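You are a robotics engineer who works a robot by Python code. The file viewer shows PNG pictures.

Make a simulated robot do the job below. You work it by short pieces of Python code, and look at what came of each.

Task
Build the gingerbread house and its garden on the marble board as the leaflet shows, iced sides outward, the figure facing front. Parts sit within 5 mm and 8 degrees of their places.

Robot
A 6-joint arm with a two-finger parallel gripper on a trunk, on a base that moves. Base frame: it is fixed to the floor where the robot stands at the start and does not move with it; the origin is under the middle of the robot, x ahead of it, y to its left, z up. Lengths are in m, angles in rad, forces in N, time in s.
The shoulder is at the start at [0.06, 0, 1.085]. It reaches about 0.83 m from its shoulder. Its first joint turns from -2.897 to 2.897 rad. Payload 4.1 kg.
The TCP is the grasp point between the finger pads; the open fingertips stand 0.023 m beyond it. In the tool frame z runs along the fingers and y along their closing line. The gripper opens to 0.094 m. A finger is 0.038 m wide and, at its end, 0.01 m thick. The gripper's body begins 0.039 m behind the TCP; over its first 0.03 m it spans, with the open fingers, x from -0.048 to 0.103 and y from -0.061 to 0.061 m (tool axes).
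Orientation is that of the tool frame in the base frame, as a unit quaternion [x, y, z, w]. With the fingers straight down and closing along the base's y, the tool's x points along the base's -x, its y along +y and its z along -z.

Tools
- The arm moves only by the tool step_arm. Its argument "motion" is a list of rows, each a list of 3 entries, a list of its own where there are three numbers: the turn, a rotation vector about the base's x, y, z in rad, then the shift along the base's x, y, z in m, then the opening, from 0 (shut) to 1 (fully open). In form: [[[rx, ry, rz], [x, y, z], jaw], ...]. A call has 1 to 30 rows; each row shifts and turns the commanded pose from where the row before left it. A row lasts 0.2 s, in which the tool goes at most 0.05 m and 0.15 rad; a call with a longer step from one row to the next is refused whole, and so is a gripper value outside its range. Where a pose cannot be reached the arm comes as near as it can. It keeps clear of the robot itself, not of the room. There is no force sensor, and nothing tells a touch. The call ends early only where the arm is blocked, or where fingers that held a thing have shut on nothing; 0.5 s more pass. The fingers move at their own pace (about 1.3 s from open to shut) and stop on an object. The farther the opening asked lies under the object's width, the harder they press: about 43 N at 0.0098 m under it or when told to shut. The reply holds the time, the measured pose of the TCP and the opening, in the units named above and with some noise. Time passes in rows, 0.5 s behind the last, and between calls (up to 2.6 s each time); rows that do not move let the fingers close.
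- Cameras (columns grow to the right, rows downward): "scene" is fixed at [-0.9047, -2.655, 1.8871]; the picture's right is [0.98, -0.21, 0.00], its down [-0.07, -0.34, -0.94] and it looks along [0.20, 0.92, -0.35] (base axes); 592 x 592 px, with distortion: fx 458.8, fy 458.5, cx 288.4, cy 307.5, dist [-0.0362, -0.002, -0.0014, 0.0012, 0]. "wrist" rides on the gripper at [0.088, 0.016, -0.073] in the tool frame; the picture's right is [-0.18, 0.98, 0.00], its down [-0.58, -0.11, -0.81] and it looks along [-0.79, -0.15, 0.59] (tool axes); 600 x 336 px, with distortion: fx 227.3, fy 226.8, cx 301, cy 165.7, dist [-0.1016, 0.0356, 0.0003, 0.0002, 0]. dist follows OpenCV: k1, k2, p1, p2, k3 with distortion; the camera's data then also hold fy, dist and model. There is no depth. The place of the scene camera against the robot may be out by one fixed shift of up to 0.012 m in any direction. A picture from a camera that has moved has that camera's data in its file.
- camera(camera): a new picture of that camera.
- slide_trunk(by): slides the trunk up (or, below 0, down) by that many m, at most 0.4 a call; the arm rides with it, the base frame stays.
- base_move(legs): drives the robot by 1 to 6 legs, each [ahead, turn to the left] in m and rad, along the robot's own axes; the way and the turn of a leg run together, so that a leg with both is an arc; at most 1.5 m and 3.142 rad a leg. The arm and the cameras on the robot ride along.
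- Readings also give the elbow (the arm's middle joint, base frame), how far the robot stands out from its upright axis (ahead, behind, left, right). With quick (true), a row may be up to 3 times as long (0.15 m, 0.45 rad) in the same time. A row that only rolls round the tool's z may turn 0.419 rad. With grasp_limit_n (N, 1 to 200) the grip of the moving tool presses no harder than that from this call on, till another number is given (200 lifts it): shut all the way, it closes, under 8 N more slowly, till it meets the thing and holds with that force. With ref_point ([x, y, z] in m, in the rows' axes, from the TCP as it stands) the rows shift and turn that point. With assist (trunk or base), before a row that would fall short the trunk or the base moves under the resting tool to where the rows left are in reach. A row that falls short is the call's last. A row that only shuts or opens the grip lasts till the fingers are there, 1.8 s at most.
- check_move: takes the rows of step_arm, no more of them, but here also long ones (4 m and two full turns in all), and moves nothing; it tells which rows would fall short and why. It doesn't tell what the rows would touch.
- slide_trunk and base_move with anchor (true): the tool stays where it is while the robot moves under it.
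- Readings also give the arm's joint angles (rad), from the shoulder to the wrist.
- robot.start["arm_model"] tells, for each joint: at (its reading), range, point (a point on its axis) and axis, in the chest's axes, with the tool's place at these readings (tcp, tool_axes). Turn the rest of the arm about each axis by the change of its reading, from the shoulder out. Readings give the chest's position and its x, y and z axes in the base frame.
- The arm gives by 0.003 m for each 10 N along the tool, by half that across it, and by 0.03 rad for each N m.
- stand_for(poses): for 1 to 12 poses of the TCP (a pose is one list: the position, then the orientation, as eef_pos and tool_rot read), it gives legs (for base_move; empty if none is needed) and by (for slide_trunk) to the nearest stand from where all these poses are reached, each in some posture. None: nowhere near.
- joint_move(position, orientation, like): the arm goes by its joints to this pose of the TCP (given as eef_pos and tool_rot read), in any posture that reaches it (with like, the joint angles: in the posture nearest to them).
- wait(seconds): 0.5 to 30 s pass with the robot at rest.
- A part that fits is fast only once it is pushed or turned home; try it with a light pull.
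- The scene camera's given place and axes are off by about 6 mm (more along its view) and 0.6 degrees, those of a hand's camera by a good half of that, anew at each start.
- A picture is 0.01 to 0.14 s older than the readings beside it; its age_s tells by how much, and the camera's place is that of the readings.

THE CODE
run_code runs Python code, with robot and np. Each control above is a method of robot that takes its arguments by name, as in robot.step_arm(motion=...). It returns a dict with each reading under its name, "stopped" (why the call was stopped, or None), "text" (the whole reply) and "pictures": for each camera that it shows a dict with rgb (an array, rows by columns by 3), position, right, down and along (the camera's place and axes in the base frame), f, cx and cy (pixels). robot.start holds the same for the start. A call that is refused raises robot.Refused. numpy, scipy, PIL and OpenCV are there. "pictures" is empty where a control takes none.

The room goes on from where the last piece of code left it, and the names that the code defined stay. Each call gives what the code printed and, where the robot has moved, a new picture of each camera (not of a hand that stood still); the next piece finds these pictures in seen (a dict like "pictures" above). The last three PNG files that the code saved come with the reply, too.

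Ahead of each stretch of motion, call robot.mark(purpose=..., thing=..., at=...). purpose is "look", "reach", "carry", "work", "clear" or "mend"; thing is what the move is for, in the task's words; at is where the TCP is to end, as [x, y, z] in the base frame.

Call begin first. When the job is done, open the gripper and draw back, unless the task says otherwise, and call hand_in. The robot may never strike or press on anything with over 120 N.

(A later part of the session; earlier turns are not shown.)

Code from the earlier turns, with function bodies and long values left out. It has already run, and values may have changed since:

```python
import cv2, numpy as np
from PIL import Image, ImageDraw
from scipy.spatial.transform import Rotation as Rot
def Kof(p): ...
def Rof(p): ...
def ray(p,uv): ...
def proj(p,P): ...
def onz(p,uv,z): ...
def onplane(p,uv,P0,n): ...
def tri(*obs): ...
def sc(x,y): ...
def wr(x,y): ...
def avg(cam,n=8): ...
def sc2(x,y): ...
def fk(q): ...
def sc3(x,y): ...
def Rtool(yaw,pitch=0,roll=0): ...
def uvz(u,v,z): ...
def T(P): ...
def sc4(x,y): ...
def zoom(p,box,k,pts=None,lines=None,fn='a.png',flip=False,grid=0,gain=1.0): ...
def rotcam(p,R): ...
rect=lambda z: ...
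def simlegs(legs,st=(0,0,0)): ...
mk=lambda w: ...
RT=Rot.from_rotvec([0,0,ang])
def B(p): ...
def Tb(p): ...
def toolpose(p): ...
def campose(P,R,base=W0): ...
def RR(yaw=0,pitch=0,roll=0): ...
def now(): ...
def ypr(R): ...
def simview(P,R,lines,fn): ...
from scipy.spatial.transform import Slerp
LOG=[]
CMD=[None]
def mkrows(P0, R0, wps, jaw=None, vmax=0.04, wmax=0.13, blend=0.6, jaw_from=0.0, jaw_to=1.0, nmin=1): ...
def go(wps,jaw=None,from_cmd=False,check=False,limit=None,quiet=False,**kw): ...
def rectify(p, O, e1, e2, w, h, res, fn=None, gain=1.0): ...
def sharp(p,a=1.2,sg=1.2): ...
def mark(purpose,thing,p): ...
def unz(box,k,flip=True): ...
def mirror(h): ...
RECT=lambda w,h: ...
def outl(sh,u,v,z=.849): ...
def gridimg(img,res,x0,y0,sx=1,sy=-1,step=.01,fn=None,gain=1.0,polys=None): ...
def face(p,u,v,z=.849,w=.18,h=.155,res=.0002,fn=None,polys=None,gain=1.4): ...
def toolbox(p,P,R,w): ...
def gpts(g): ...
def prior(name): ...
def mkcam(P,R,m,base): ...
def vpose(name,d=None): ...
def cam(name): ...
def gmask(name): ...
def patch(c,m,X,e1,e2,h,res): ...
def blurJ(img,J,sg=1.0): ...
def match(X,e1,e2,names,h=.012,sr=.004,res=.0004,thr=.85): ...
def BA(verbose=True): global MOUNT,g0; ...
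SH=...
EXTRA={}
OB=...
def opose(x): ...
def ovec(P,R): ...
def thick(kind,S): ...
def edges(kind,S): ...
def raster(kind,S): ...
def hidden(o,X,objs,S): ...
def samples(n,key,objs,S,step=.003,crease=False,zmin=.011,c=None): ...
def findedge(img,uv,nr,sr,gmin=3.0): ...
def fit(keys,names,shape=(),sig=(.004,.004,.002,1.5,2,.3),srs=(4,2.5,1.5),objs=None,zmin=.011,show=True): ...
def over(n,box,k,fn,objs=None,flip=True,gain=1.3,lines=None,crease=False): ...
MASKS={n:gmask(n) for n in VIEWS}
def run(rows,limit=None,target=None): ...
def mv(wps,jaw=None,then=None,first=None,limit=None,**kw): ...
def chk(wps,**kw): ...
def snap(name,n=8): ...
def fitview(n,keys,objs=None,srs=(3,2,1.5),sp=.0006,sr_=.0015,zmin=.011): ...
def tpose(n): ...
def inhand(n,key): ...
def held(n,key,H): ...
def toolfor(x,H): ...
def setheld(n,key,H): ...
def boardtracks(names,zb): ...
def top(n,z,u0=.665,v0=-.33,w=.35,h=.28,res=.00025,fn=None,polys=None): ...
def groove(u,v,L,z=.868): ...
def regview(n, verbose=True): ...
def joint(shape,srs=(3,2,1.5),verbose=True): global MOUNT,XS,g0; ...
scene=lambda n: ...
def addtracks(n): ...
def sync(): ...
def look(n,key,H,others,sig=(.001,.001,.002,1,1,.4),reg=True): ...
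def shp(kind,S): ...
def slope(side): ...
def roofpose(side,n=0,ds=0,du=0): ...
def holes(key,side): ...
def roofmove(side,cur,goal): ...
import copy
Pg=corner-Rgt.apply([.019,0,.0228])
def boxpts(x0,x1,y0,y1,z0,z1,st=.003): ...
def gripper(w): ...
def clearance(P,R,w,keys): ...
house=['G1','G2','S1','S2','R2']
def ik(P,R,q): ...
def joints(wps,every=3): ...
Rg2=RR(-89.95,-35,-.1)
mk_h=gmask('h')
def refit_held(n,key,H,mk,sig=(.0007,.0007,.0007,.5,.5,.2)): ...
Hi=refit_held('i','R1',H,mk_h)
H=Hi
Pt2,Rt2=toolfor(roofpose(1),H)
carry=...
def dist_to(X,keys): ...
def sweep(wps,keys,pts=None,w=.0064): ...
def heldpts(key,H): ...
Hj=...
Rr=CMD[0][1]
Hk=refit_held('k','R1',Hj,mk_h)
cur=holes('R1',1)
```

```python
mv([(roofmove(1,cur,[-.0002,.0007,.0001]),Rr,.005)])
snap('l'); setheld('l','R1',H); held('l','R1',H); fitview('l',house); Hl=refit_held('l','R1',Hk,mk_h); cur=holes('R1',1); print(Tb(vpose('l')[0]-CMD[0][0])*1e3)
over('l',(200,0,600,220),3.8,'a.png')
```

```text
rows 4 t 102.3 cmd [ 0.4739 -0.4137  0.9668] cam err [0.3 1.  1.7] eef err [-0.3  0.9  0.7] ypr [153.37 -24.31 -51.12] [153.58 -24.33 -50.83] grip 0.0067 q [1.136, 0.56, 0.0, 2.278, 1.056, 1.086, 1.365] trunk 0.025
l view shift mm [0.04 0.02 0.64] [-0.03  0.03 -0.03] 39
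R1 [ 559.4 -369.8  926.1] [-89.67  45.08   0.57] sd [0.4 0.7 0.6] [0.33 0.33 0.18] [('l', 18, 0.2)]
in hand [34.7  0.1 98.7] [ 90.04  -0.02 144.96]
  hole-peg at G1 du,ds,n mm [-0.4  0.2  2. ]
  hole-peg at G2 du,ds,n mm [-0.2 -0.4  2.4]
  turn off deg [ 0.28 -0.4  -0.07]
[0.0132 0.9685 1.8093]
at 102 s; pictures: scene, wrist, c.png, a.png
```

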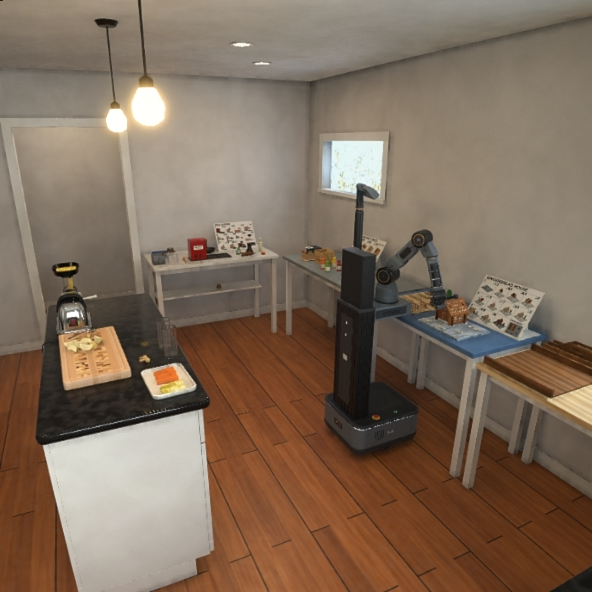

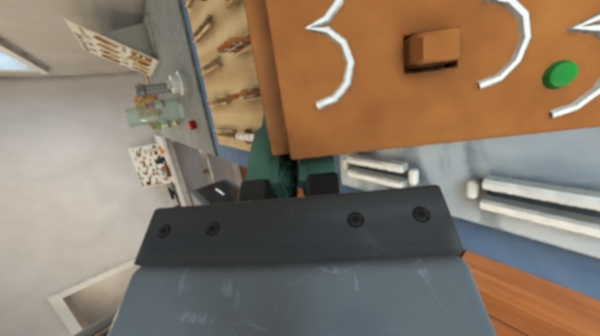

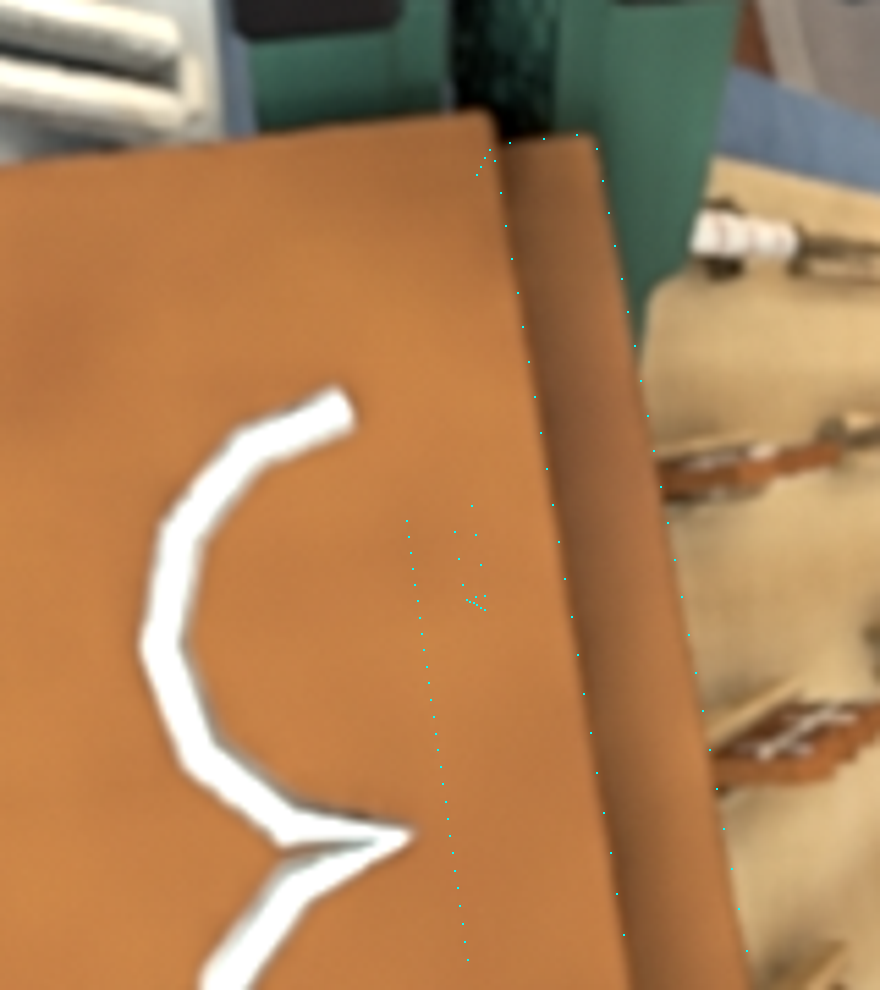

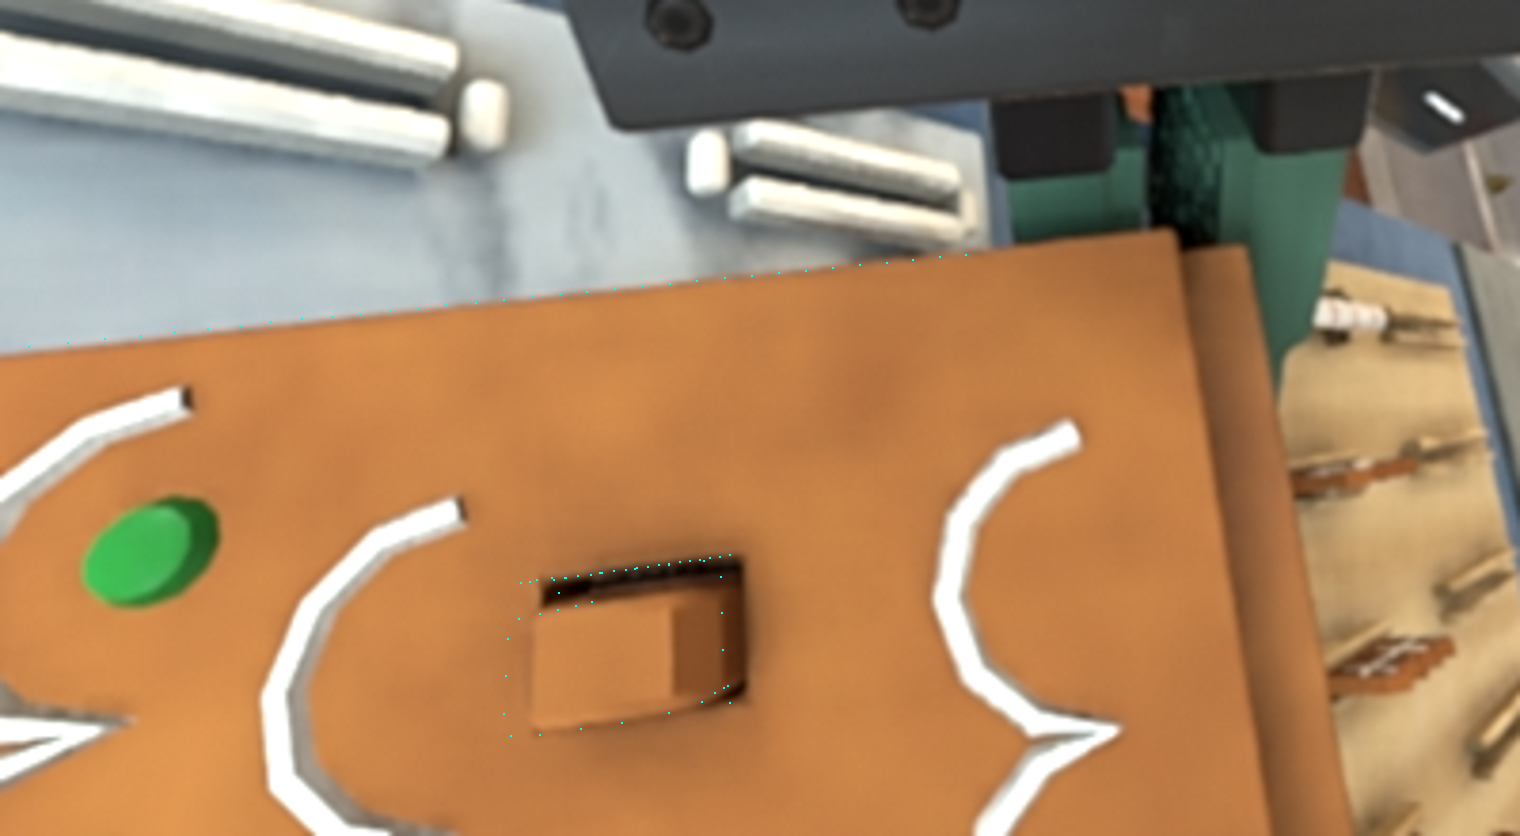

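```python
def facegrid(items,fn,w=.1,h=.12,res=.00025,polys=None):
    ims=[np.array(face(cam(n),u,v,z=.8493,w=w,h=h,res=res,polys=polys and polys[i])) for i,(n,u,v) in enumerate(items)]
    k=(len(ims)+1)//2; Image.fromarray(np.vstack([np.hstack(ims[:k]),np.hstack(ims[k:])])).save(fn)
facegrid([('A',.7328,-.159),('Z',.7328,-.159),('Y',.7328,-.159),('g',.7328,-.159),('A',.807,-.159),('Q',.807,-.159),('N',.807,-.159),('P',.807,-.159)],'a.png')
facegrid([('V',.6587,-.159),('Z',.6587,-.159),('X',.6587,-.159),('W1',.6587,-.159),('V',.5844,-.159),('Z',.5844,-.159),('W1',.5844,-.159),('W0',.5102,-.159)],'b.png',h=.1)
ims=[np.array(top(n,.866,u0=.475,v0=-.05,w=.19,h=.07,res=.00025)) for n in('W0','g','h','i','a','b','I','J')]
Image.fromarray(np.hstack([np.vstack(ims[:4]),np.vstack(ims[4:])])).save('c.png')
```

```text
at 102 s; pictures: a.png, b.png, c.png
```

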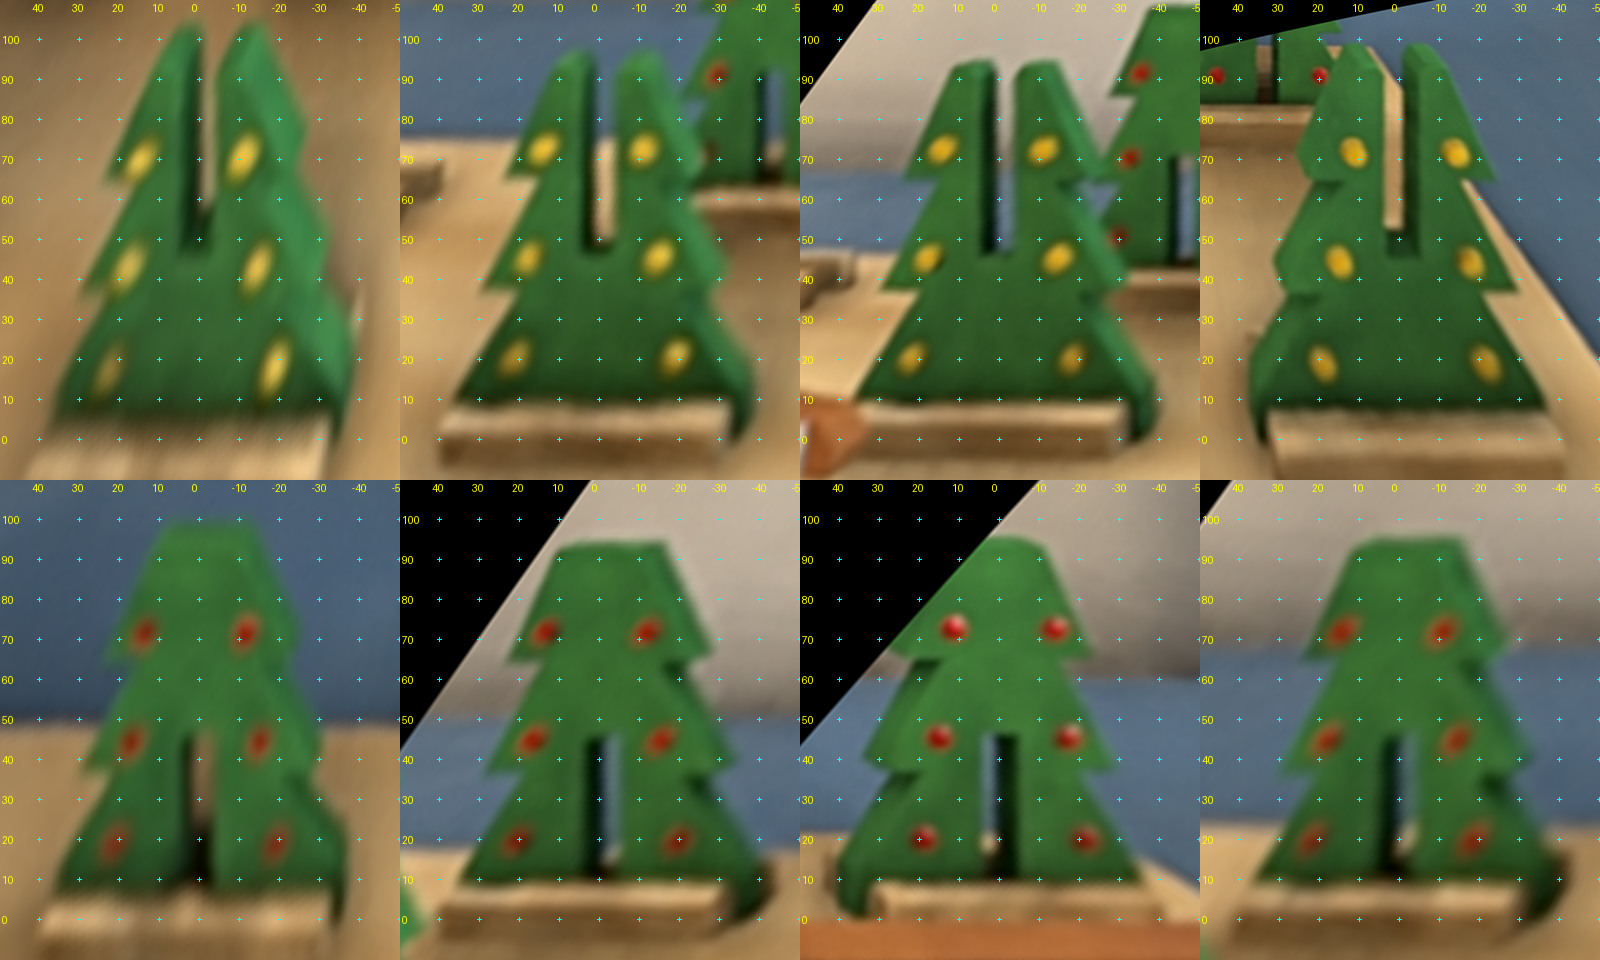

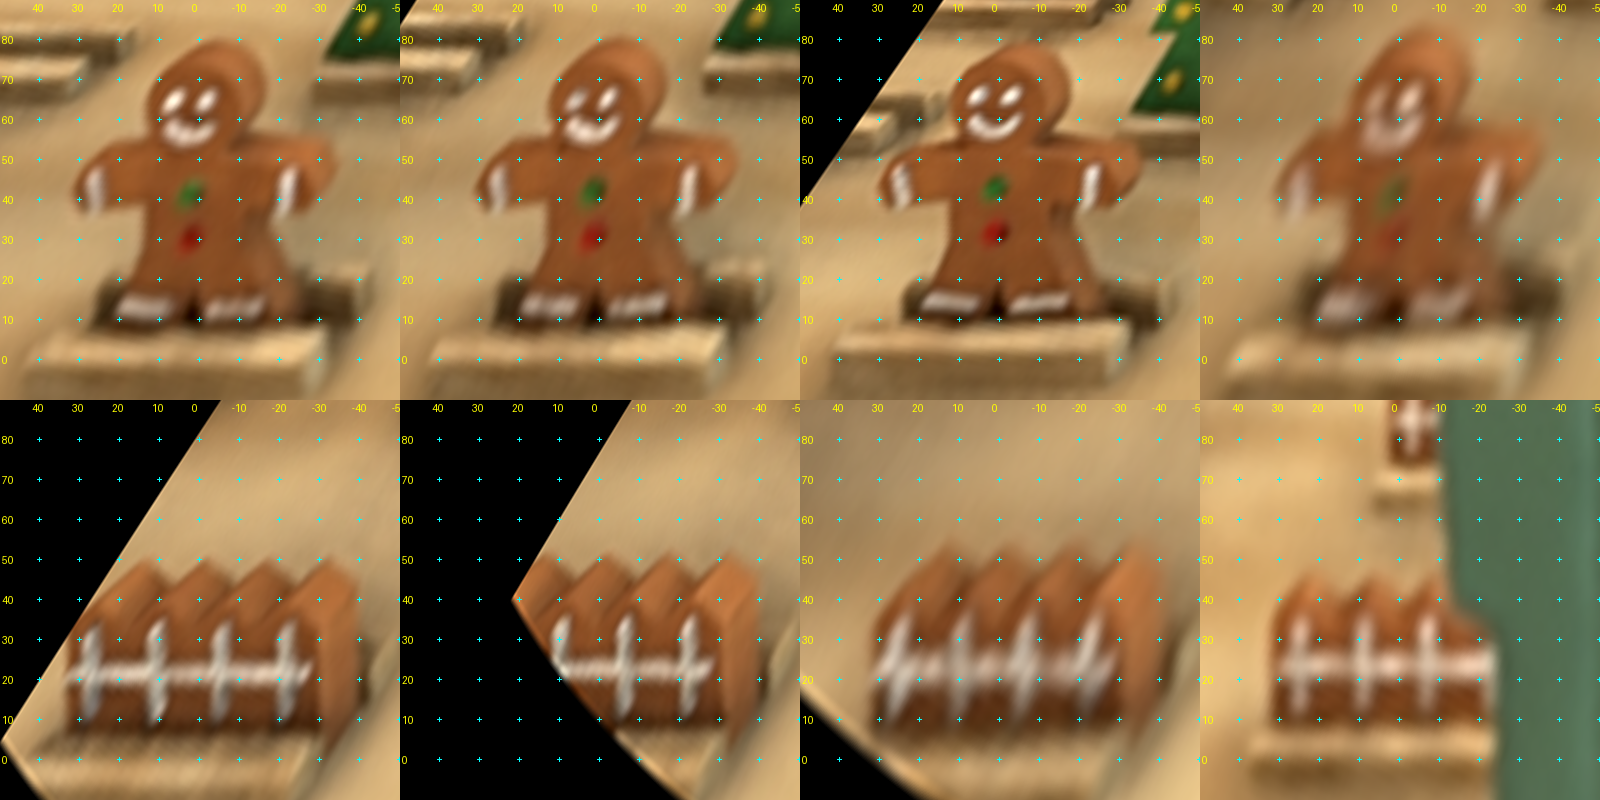

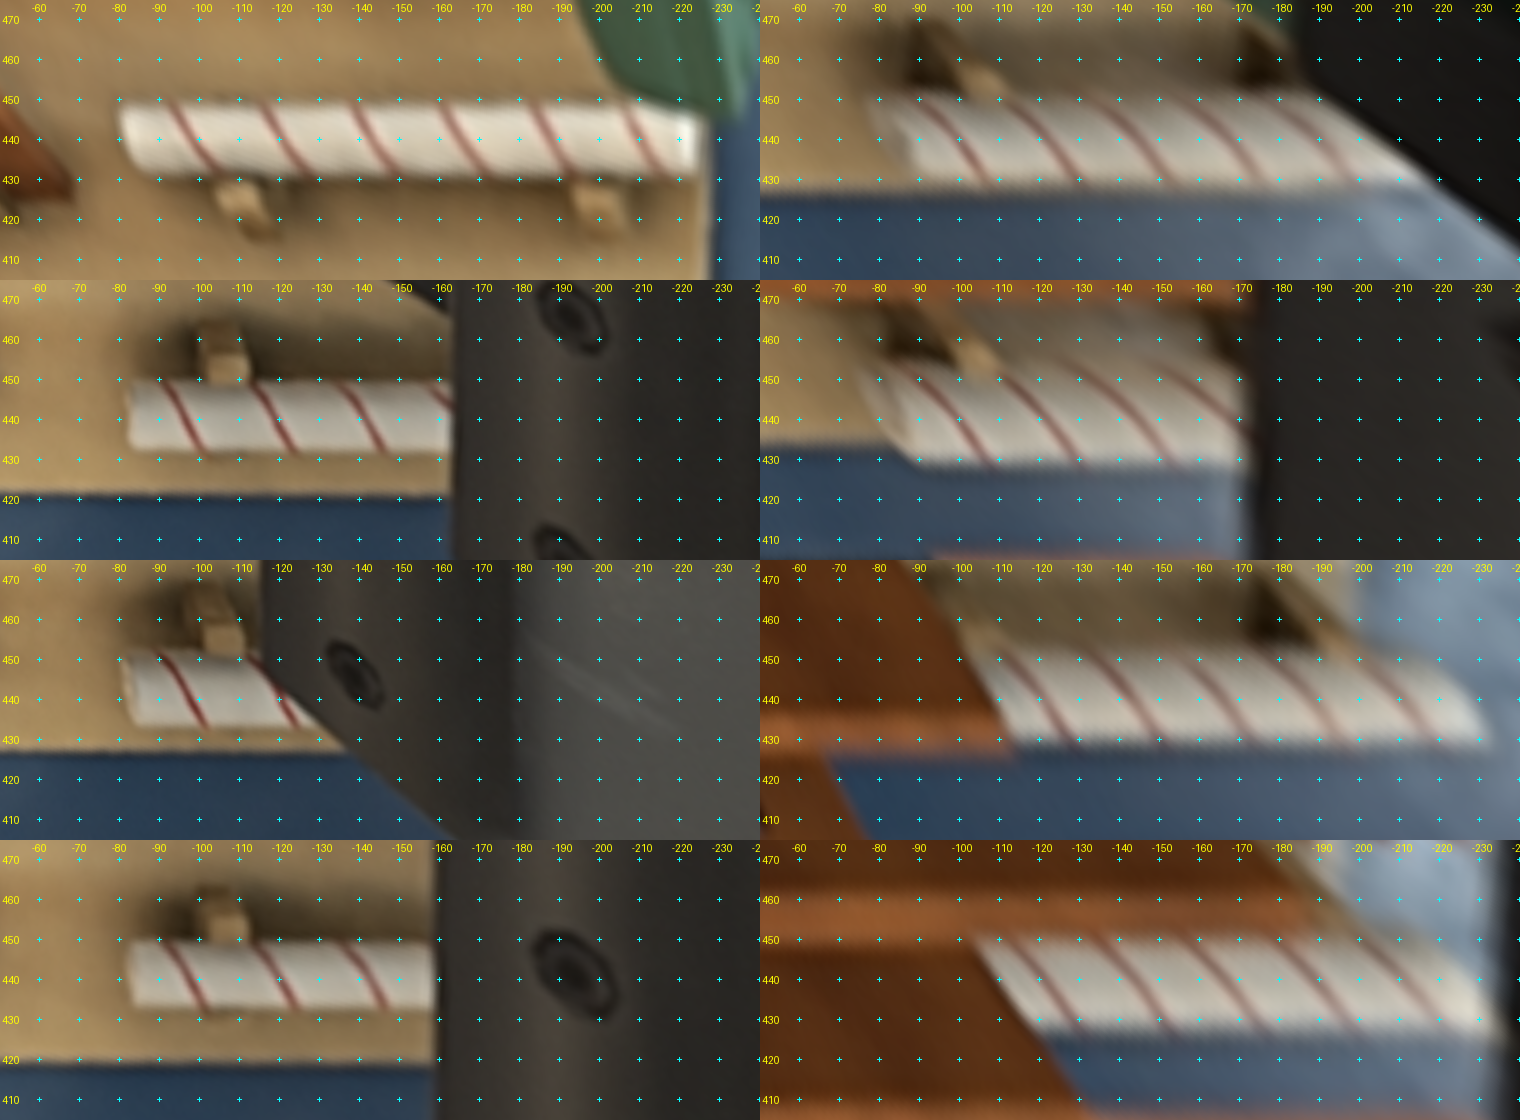

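```python
OB['R1'][1]=roofpose(1,.001,.0012,-.0003); house=['G1','G2','S1','S2','R2','R1']
SH.update(tsw=.0043,tht=.093,tbw=.0355,fw=.032,fh=.042,fv=.034,mh=.0625,mr=.0115,th_stick=.142,sr=.007,th_fig=.007,th_fence=.0064,th_treeA=.0064,th_treeB=.0064)
side_=lambda S:[(S['tbw'],0),(S['tbw'],.009),(.020,.037),(.0285,.037),(.0155,.065),(.023,.065),(.0105,S['tht'])]
EXTRA['treeA']=lambda S:[mirror(side_(S)+[(S['tsw']+.002,S['tht']),(S['tsw'],.088),(S['tsw'],.046)])]
EXTRA['treeB']=lambda S:[mirror([(S['tsw'],.0465),(S['tsw'],.005),(S['tsw']+.002,0)]+side_(S))]
EXTRA['fence']=lambda S:[mirror([(S['fw'],0),(S['fw'],S['fv']),(S['fw']*.75,S['fh']),(S['fw']*.5,S['fv']),(S['fw']*.25,S['fh']),(1e-5,S['fv'])])]
EXTRA['fig']=lambda S:[mirror([(.021,0),(.021,.007),(.012,.028),(.012,.040),(.026,.037),(.029,.042),(.026,.048),(.007,.0525)]+[(S['mr']*np.cos(a),S['mh']+S['mr']*np.sin(a)) for a in np.radians([-30,0,30,60,85])])]
EXTRA['stick']=lambda S:[np.array([(S['sr']*np.cos(a),.02+S['sr']*np.sin(a)) for a in np.linspace(0,2*np.pi,17)])]
OB.update(TA=['treeA',[.736,-.159,.8493,0,0,0]],TB=['treeB',[.8102,-.159,.8493,0,0,0]],FG=['fig',[.6619,-.1585,.8493,0,0,0]],F2=['fence',[.5876,-.1585,.8493,0,0,0]],F1=['fence',[.5134,-.1585,.8493,0,0,0]],ST=['stick',[.4403,-.1535,.8453,90,0,0]])
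small=['TA','TB','FG','F2','F1','ST']
tmp={k:OB[k] for k in small}
fit(small,['W0','W1','A','P','Q','S','V','X','Y','Z','a','g','h','i'],objs=tmp,shape=('tsw','tht','tbw','fw','fh','fv','mh','mr','th_stick','sr','th_fig','th_fence','th_treeA','th_treeB'),sig=(.002,.002,.0005,.7,1,.15),srs=(3,2,1.5))
over('Z',(400,0,600,220),5,'a.png',objs=tmp); over('i',(150,100,600,260),3.4,'b.png',objs=tmp)
C0=Tb(CMD[0][0]); R0=CMD[0][1]; zt=(RT.inv()*R0).apply([0,0,1.])
Rs=RR(-90.1,0,-9); zs=(RT.inv()*Rs).apply([0,0,1.]); Ps_,Rs_=opose(OB['ST'][1]); cst=Ps_+Rs_.apply([0,0,.02]); Pst=cst-zs*.0175; print(cst,Pst)
out2=[(C0-zt*.03+[-.004,0,0],R0,.015),(C0-zt*.05+[-.008,.002,.003],R0,.03)]
sl=Slerp([0,1],Rot.concatenate([R0,Rs]))
to2=[([.45,-.40,1.025],sl(.28)),([.485,-.27,1.0],sl(.72)),(Pst-zs*.075+[.005,-.012,0],sl(.97)),(Pst-zs*.04,Rs,.03)]
sweep(out2+to2,house,w=.02); joints(out2+to2+[(Pst,Rs)],2); chk(out2+to2+[(Pst,Rs)])
```

```text
TA [ 735.8 -158.4  849.4] [ 0.03 -0.14 -0.02] sd [0.1 0.1 0.1] [0.16 0.13 0.08] [('W1', 98, 0.26), ('A', 94, 0.25), ('P', 79, 0.3), ('Q', 18, 0.3), ('S', 79, 0.65), ('V', 99, 0.31), ('X', 100, 0.42), ('Y', 102, 0.25), ('Z', 101, 0.27), ('g', 72, 0.74), ('h', 35, 0.87), ('i', 97, 0.21)]
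TB [ 809.7 -158.7  849.3] [-0.42  0.1  -0.17] sd [0.2 0.1 0.1] [0.2  0.17 0.1 ] [('W1', 68, 0.26), ('A', 87, 0.18), ('P', 97, 0.34), ('Q', 95, 0.45), ('S', 76, 0.54), ('V', 91, 0.26), ('X', 94, 0.27), ('Y', 94, 0.25), ('Z', 93, 0.19), ('a', 70, 0.21), ('g', 16, 0.66), ('i', 72, 0.3)]
FG [ 661.3 -158.2  849.3] [0.2  0.3  0.01] sd [0.2 0.2 0.2] [0.28 0.22 0.13] [('W1', 57, 0.23), ('A', 17, 0.23), ('P', 8, 0.54), ('S', 25, 0.32), ('V', 62, 0.46), ('X', 57, 0.53), ('Y', 46, 0.3), ('Z', 54, 0.26), ('a', 42, 0.34), ('g', 14, 0.27), ('i', 10, 0.46)]
F2 [ 587.2 -158.5  849.3] [0.11 0.08 0.02] sd [0.3 0.3 0.5] [0.32 0.48 0.15] [('W1', 40, 0.19), ('V', 40, 0.47), ('X', 19, 0.58), ('Y', 9, 0.49), ('Z', 30, 0.18), ('a', 15, 0.46), ('g', 14, 0.45)]
F1 [ 513.1 -158.3  849.3] [ 0.   -0.12 -0.  ] sd [1.  0.6 0.5] [0.69 0.96 0.15] [('W0', 20, 0.11)]
ST [ 440.4 -154.3  845.5] [89.55  0.5  -0.  ] sd [0.1 1.2 0.1] [0.17 0.21 0.15] [('W0', 91, 0.16), ('a', 72, 0.54), ('g', 57, 0.15), ('h', 25, 1.03), ('i', 50, 0.21)]
{'tsw': ((4.6), (0.1)), 'tht': ((93.6), (0.1)), 'tbw': ((36.7), (0.2)), 'fw': ((31.6), (0.2)), 'fh': ((41.2), (0.6)), 'fv': ((34.4), (0.6)), 'mh': ((63.3), (0.3)), 'mr': ((12.0), (0.2)), 'th_stick': ((141.0), (2.4)), 'sr': ((6.5), (0.1)), 'th_fig': ((6.8), (0.2)), 'th_fence': ((6.5), (0.3)), 'th_treeA': ((6.1), (0.1)), 'th_treeB': ((5.9), (0.1))}
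[ 0.4404 -0.1541  0.8655] [ 0.4431 -0.1541  0.8828]
gripper [  6.   6.  11.  16.  13.  14.  20.  29.  36.  31.  32.  36.  47.  55.  72.  91. 112. 133. 132. 130. 129.]
[[ 1.14  0.56  0.    2.28  1.06  1.09  1.36]
 [ 1.18  0.53  0.    2.27  0.99  1.12  1.4 ]
 [ 1.24  0.46  0.    2.26  0.88  1.17  1.43]
 [ 1.15  0.39  0.    2.26  0.77  1.16  1.38]
 [ 1.05  0.31  0.    2.28  0.66  1.14  1.33]
 [ 0.9   0.25 -0.    2.34  0.6   1.04  1.28]
 [ 0.72  0.21 -0.    2.39  0.53  0.94  1.27]
 [ 0.51  0.18 -0.    2.42  0.44  0.84  1.31]
 [ 0.28  0.16 -0.    2.48  0.34  0.72  1.39]
 [ 0.    0.19 -0.    2.54  0.22  0.58  1.55]
 [-0.21  0.31  0.    2.55  0.11  0.43  1.71]
 [-0.25  0.51 -0.    2.55  0.17  0.24  1.66]]
max step [0.14 0.13 0.   0.04 0.07 0.12 0.1 ] min [-0.25  0.16 -0.    2.26  0.11  0.24  1.27] max [1.24 0.56 0.   2.55 1.06 1.17 1.71]
22 every row is in reach
at 102 s; pictures: scene, wrist, a.png, b.png
```

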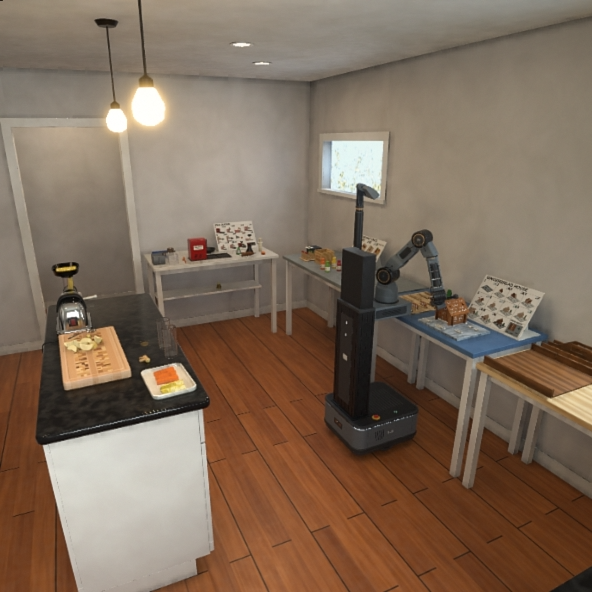

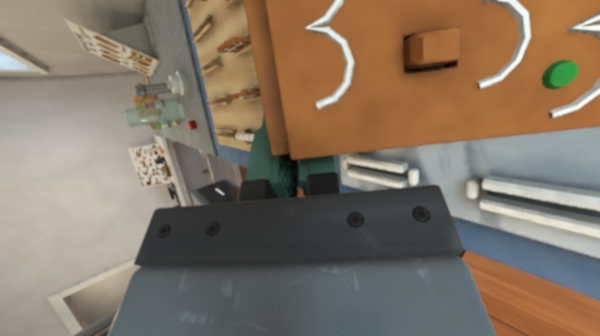

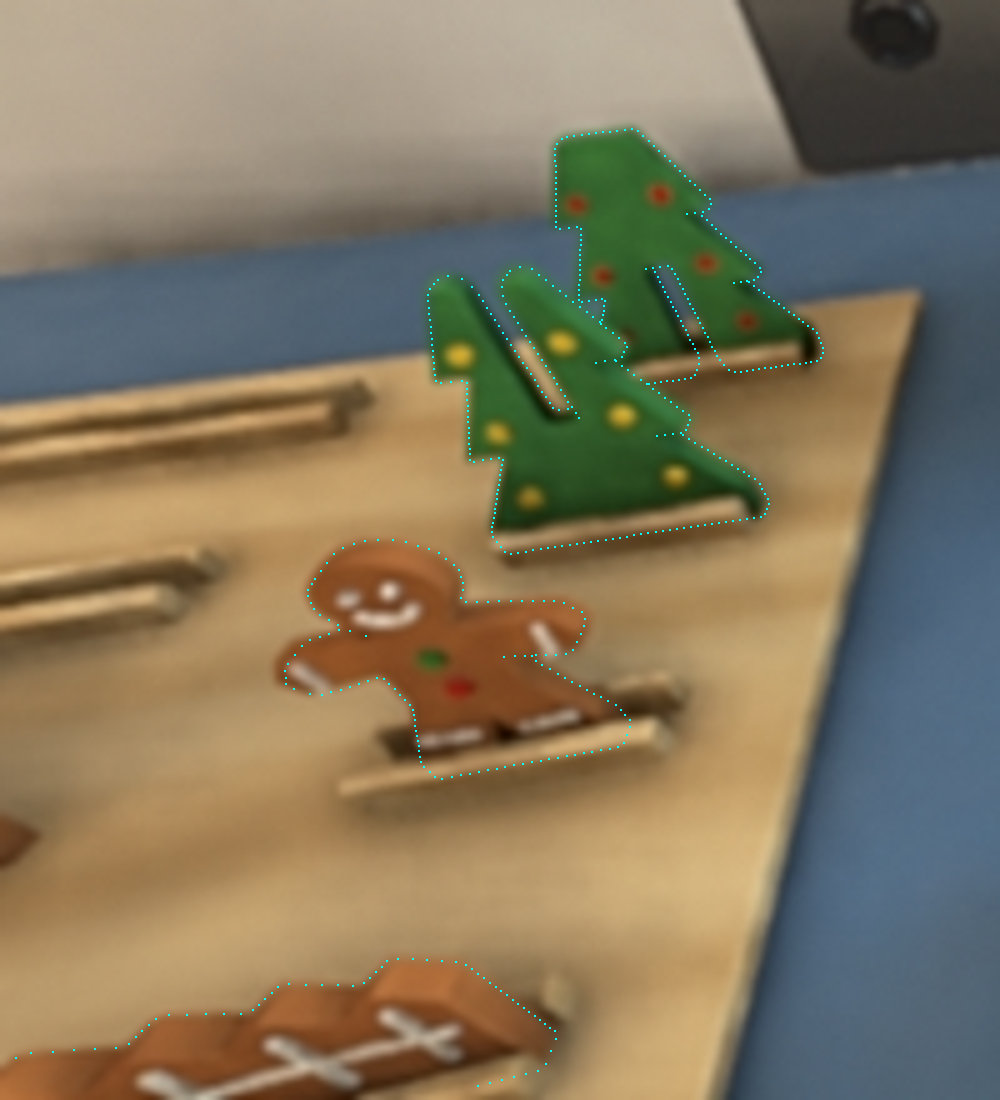

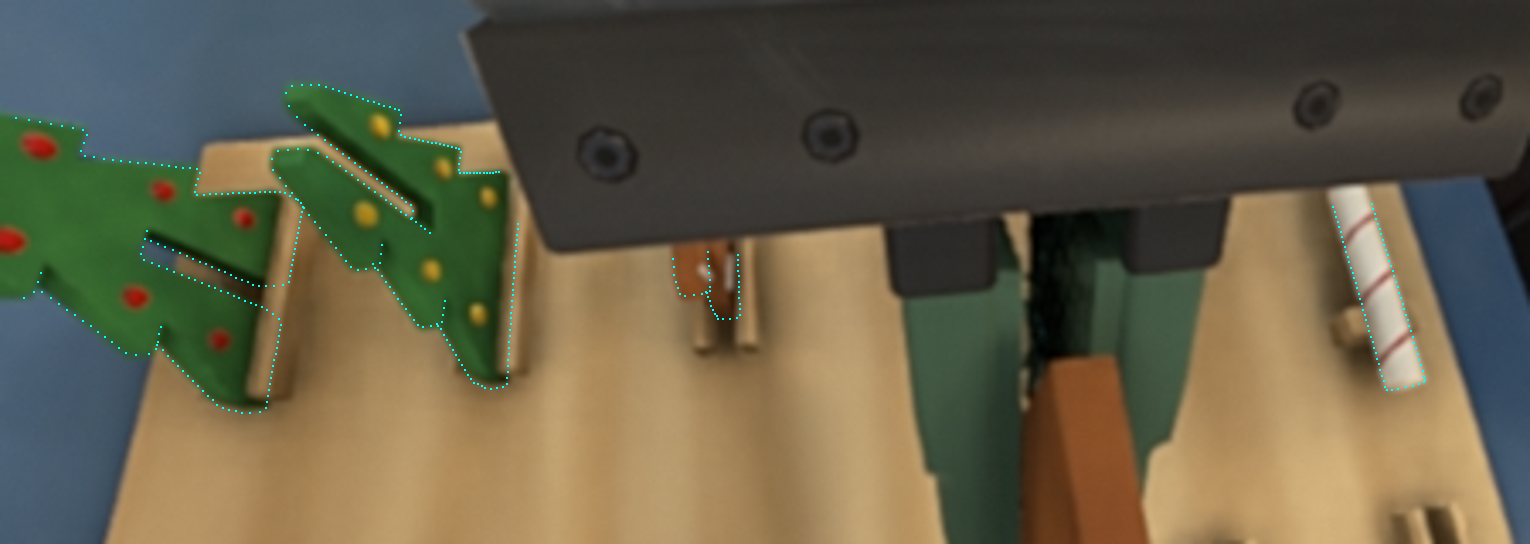

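```python
Rs=RR(-90.1,0,-10.5); zs=(RT.inv()*Rs).apply([0,0,1.]); cst=np.array([.4403,-.1538,.8654]); Pst=cst-zs*.0175
sl=Slerp([0,1],Rot.concatenate([R0,Rs]))
to2=[([.45,-.40,1.025],sl(.28)),([.488,-.27,1.0],sl(.72)),(Pst-zs*.075+[.005,-.012,0],sl(.97)),(Pst-zs*.035,Rs,.03)]
mark('clear','roof panel',out2[-1][0])
mv(out2,first=.2,jaw=.26,limit=20); snap('m')
mark('reach','ridge candy stick',Pst)
mv(to2,jaw=.4); snap('n')
tmp=copy.deepcopy({k:OB[k] for k in house}); fitview('m',['G1','R2'],objs=tmp); fit(['R1','R2','G1','S1'],['m'],objs=tmp,sig=(.001,.001,.001,.7,1.5,.3),srs=(5,3,1.5))
OB['R1']=tmp['R1']; holes('R1',1)
fitview('n',['ST','F1','F2','FG']); print(Tb(vpose('n')[0]-CMD[0][0])*1e3,ypr(vpose('n')[1]))
over('m',(200,0,600,220),3.8,'a.png',objs=tmp); over('n',(200,0,600,220),3.8,'b.png')
```

```text
rows 5 t 104.2 cmd [ 0.4373 -0.4407  0.9987] cam err [0.6 0.2 0.1] eef err [ 0.6  1.5 -1. ] ypr [153.67 -24.16 -50.69] [153.81 -24.02 -50.54] grip 0.0242 q [1.265, 0.478, 0.0, 2.257, 0.902, 1.176, 1.436] trunk 0.025
rows 18 t 108.3 cmd [ 0.4499 -0.1538  0.917 ] cam err [ 2.1 -0.7 -1. ] eef err [ 0.9  0.5 -2.3] ypr [-90.23  -0.03 -10.3 ] [-90.09   0.05 -10.12] grip 0.037 q [-0.236, 0.386, 0.0, 2.536, 0.113, 0.394, 1.709] trunk 0.025
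m view shift mm [-0.82 -0.13 -0.33] [-0.    0.03 -0.03] 36
R1 [ 559.6 -369.5  924.7] [-89.52  44.38  -0.21] sd [0.7 0.9 0.8] [0.52 0.4  0.27] [('m', 34, 0.23)]
R2 [ 560.2 -518.1  925.4] [90.13 46.14  0.01] sd [0.2 0.8 0.6] [0.44 1.36 0.27] [('m', 37, 0.07)]
G1 [ 509.5 -443.4  857.1] [ 0.05 -0.35 -0.05] sd [1.  0.9 0.9] [0.7  1.16 0.28] [('m', 4, 0.66)]
S1 [ 560.2 -389.4  857. ] [-89.96  -1.08  -0.16] sd [0.3 0.9 0.9] [0.64 0.97 0.24] [('m', 27, 0.18)]
  hole-peg at G1 du,ds,n mm [0.8 0.5 1.9]
  hole-peg at G2 du,ds,n mm [1.  1.5 2.4]
  turn off deg [-0.42  0.15  0.63]
n view shift mm [-1.16 -0.33  0.74] [-0.05 -0.01 -0.05] 145
[ 0.2731 -0.3424 -1.0084] [-90.2061   0.0561 -10.199 ]
at 108 s; pictures: scene, wrist, a.png, b.png
```

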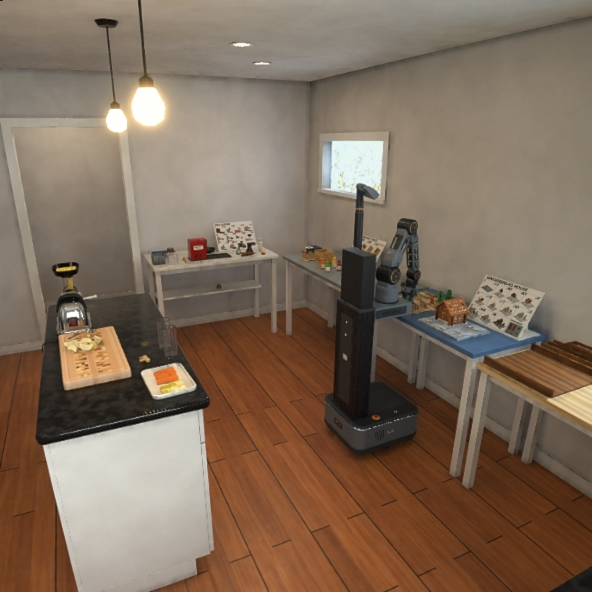

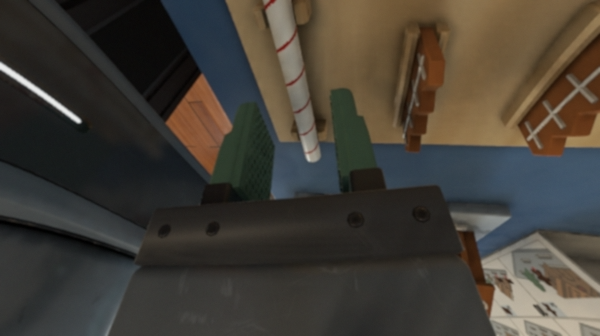

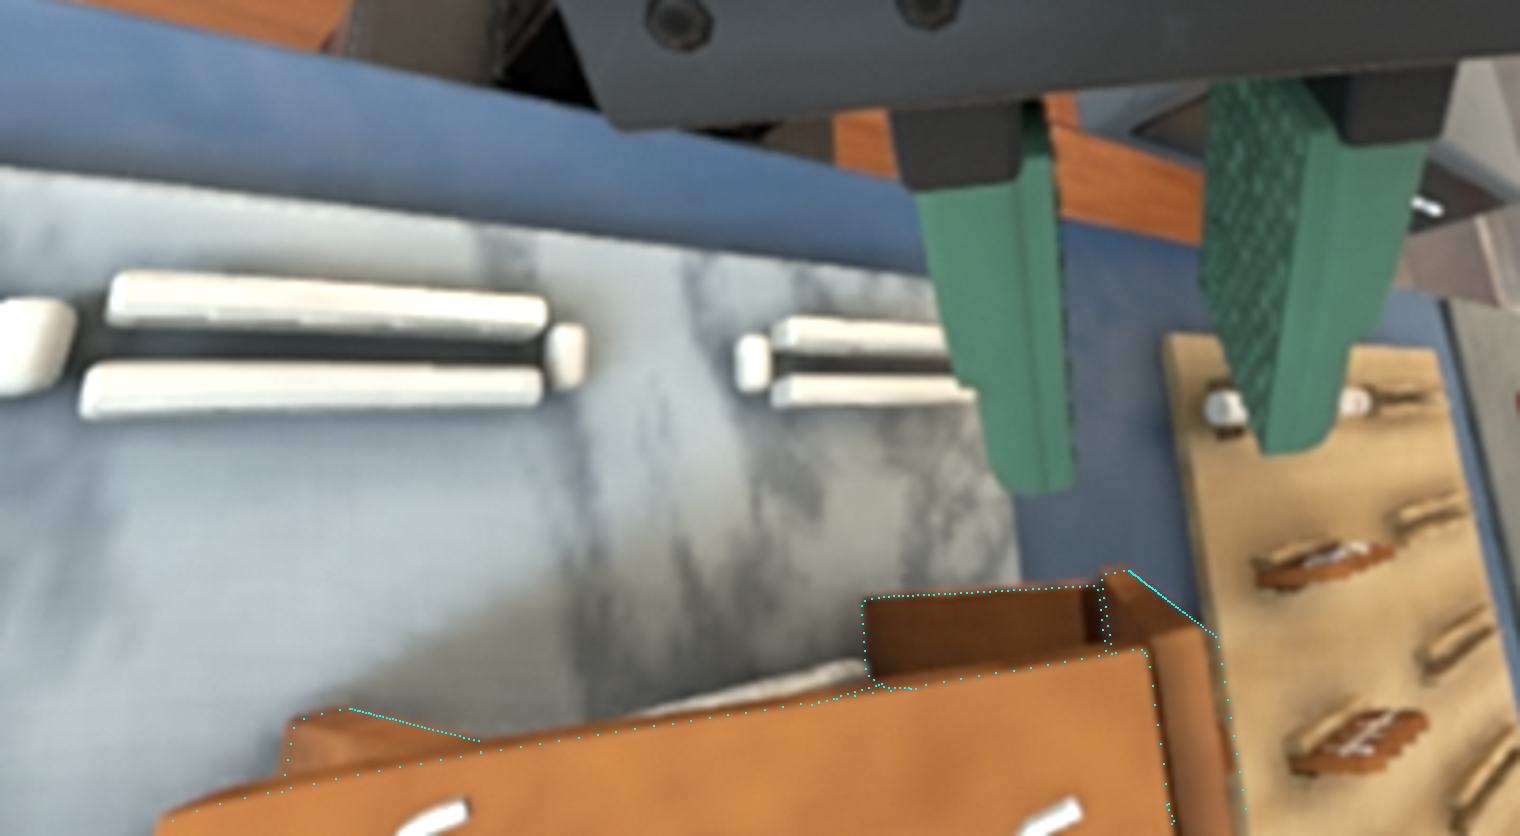

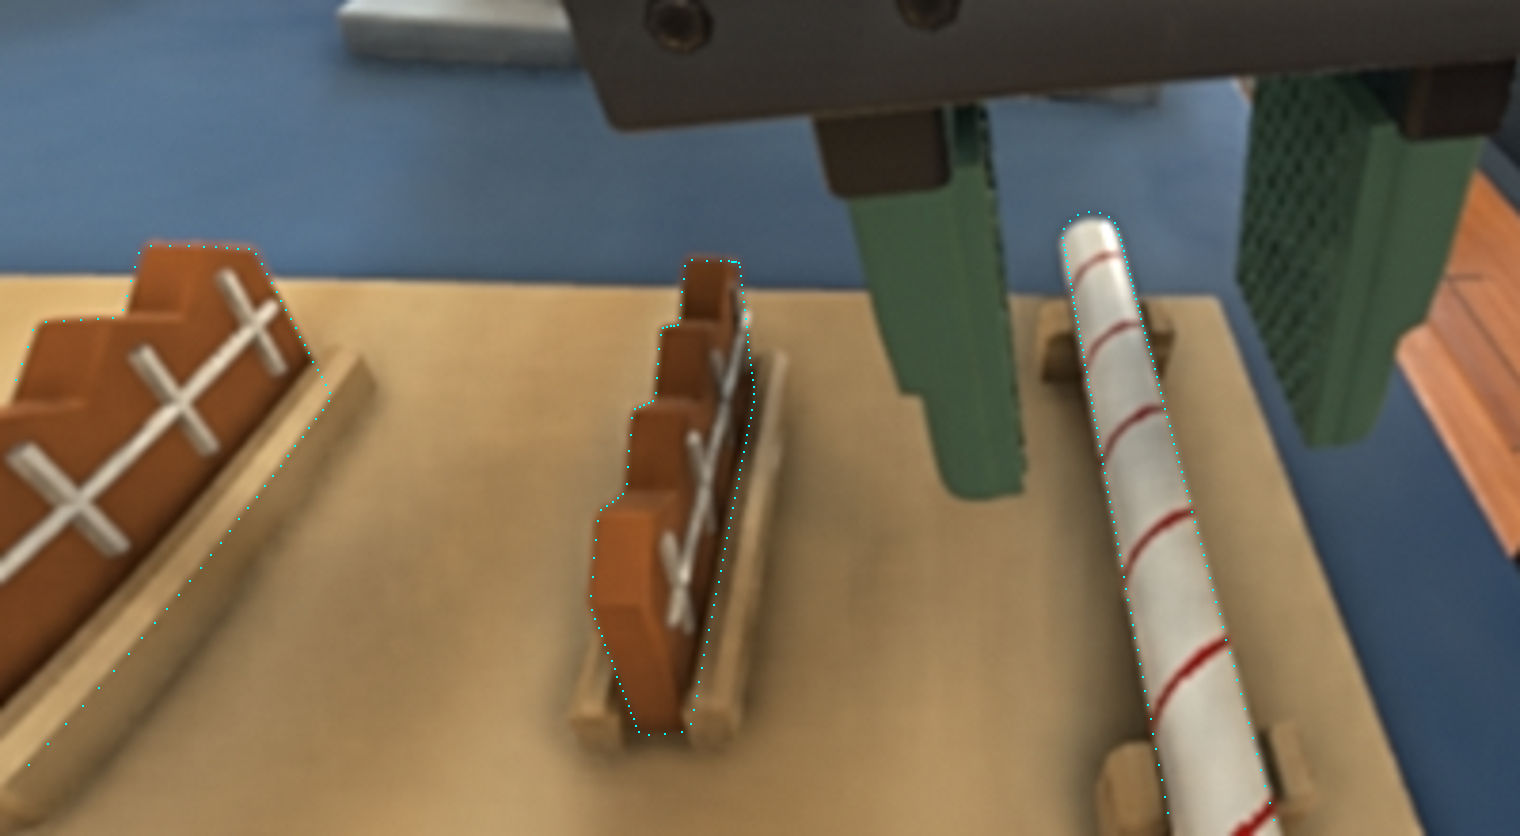

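```python
SH['th_stick']=.1395; OB['ST'][1]=[.4403,-.1531,.8454,89.8,0,0]
print([Tb(onz(cam('n'),unz((200,0,600,220),3.8)(1090,219),z)) for z in(.8715,)], Tb(onz(cam('g'),unz((100,0,500,220),3.8)(1292,327),.8654)))
cst=np.array([.4403,-.1531,.8654]); Pst=cst-zs*.0178
mv([(Pst+[-.0004,.0002,.001],Rs)],jaw=.27,then=0,vmax=.015,limit=20); snap('o')
fitview('o',['F1','F2']); fit(['ST'],['o'],sig=(.001,.0005,.0005,1,1,.1),srs=(2.5,1.2))
H=inhand('o','ST'); print(H[0]+H[1].apply([0,0,.02]),H[1].as_euler('ZYX',degrees=True),tpose('o')[0])
over('o',(200,0,600,220),3.8,'b.png')
if .011<LOG[-1][0]['grip_width']<.016:
    mark('carry','ridge candy stick',[.5595,-.4434,1.019])
    path=[(Pst+[.004,0,.03],Rs,.015),([.475,-.165,.975],RR(-86,0,-9)),([.525,-.29,1.06],RR(-42,0,-4)),([.557,-.425,1.068],RR(-2)),([.5595,-.4434,1.044],RR(0),.02)]
    if sweep(path,house+['F1','F2'],heldpts('ST',H),w=.014)>.012:
        mv(path); e=look('p','ST',H,house,sig=(.001,.001,.001,1,1,.1))
        over('p',(100,0,500,220),3.8,'a.png')
```

```text
[array([ 0.4407, -0.2229,  0.8715])] [ 0.4413 -0.0827  0.8654]
rows 5 t 111.0 cmd [ 0.4431 -0.1529  0.8839] cam err [ 0.8 -0.6 -1.4] eef err [ 0.5  0.4 -1.1] ypr [-90.22  -0.04 -10.16] [-90.09   0.05 -10.12] grip 0.0118 q [-0.248, 0.515, 0.0, 2.531, 0.169, 0.272, 1.663] trunk 0.025
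o view shift mm [-0.12 -0.39  0.41] [-0.   -0.03  0.01] 40
ST [ 440.6 -153.1  845.4] [89.61  0.    0.  ] sd [0.3 0.5 0.4] [0.38 0.74 0.1 ] [('o', 26, 0.14)]
[0.0002 0.0001 0.0179] [  0.2341   0.0452 169.8871] [ 0.4436 -0.1533  0.8831]
gripper [ 32.  42.  44.  55.  71.  85. 102. 119. 122. 113. 100.  88.  74.  58.  49.  44.  32.  23.]
part [ 62.  60.  55.  63.  77.  89. 102.  99.  97.  96.  86.  74.  66.  56.  49.  43.  29.  22.] lowest [ 867.  881.  906.  939.  960.  974.  988. 1002. 1016. 1030. 1036. 1038. 1039. 1040. 1042. 1040. 1027. 1020.]
rows 18 t 115.1 cmd [ 0.5595 -0.4434  1.044 ] cam err [ 0.9  0.7 -0.9] eef err [-0.5  0.7  0.8] ypr [-0.15 -0.18  0.2 ] [-0.11 -0.2   0.25] grip 0.0118 q [0.609, 0.307, 0.0, 2.007, 0.002, 0.833, -0.6] trunk 0.025
p 7 matches; tcp [ 559.8 -442.9 1044. ] minus cmd [ 0.3  0.5 -0. ] ypr [-0.14 -0.2   0.21] rms 0.17
p view shift mm [0.23 0.28 0.49] [ 0.01 -0.01  0.01] 37
ST [ 559.5 -438.6 1006.8] [179.71  -0.1  -10.35] sd [1.  0.2 0.8] [0.27 0.83 0.1 ] [('p', 26, 0.14)]
   tcp [ 559.8 -442.4 1044.5] -cmd [0.3 1.  0.5] ypr [-0.12 -0.18  0.24] slip mm [-0.  -0.   0.1] [ 0.   -0.13 -0.06]
at 115 s; pictures: scene, wrist, b.png, a.png
```

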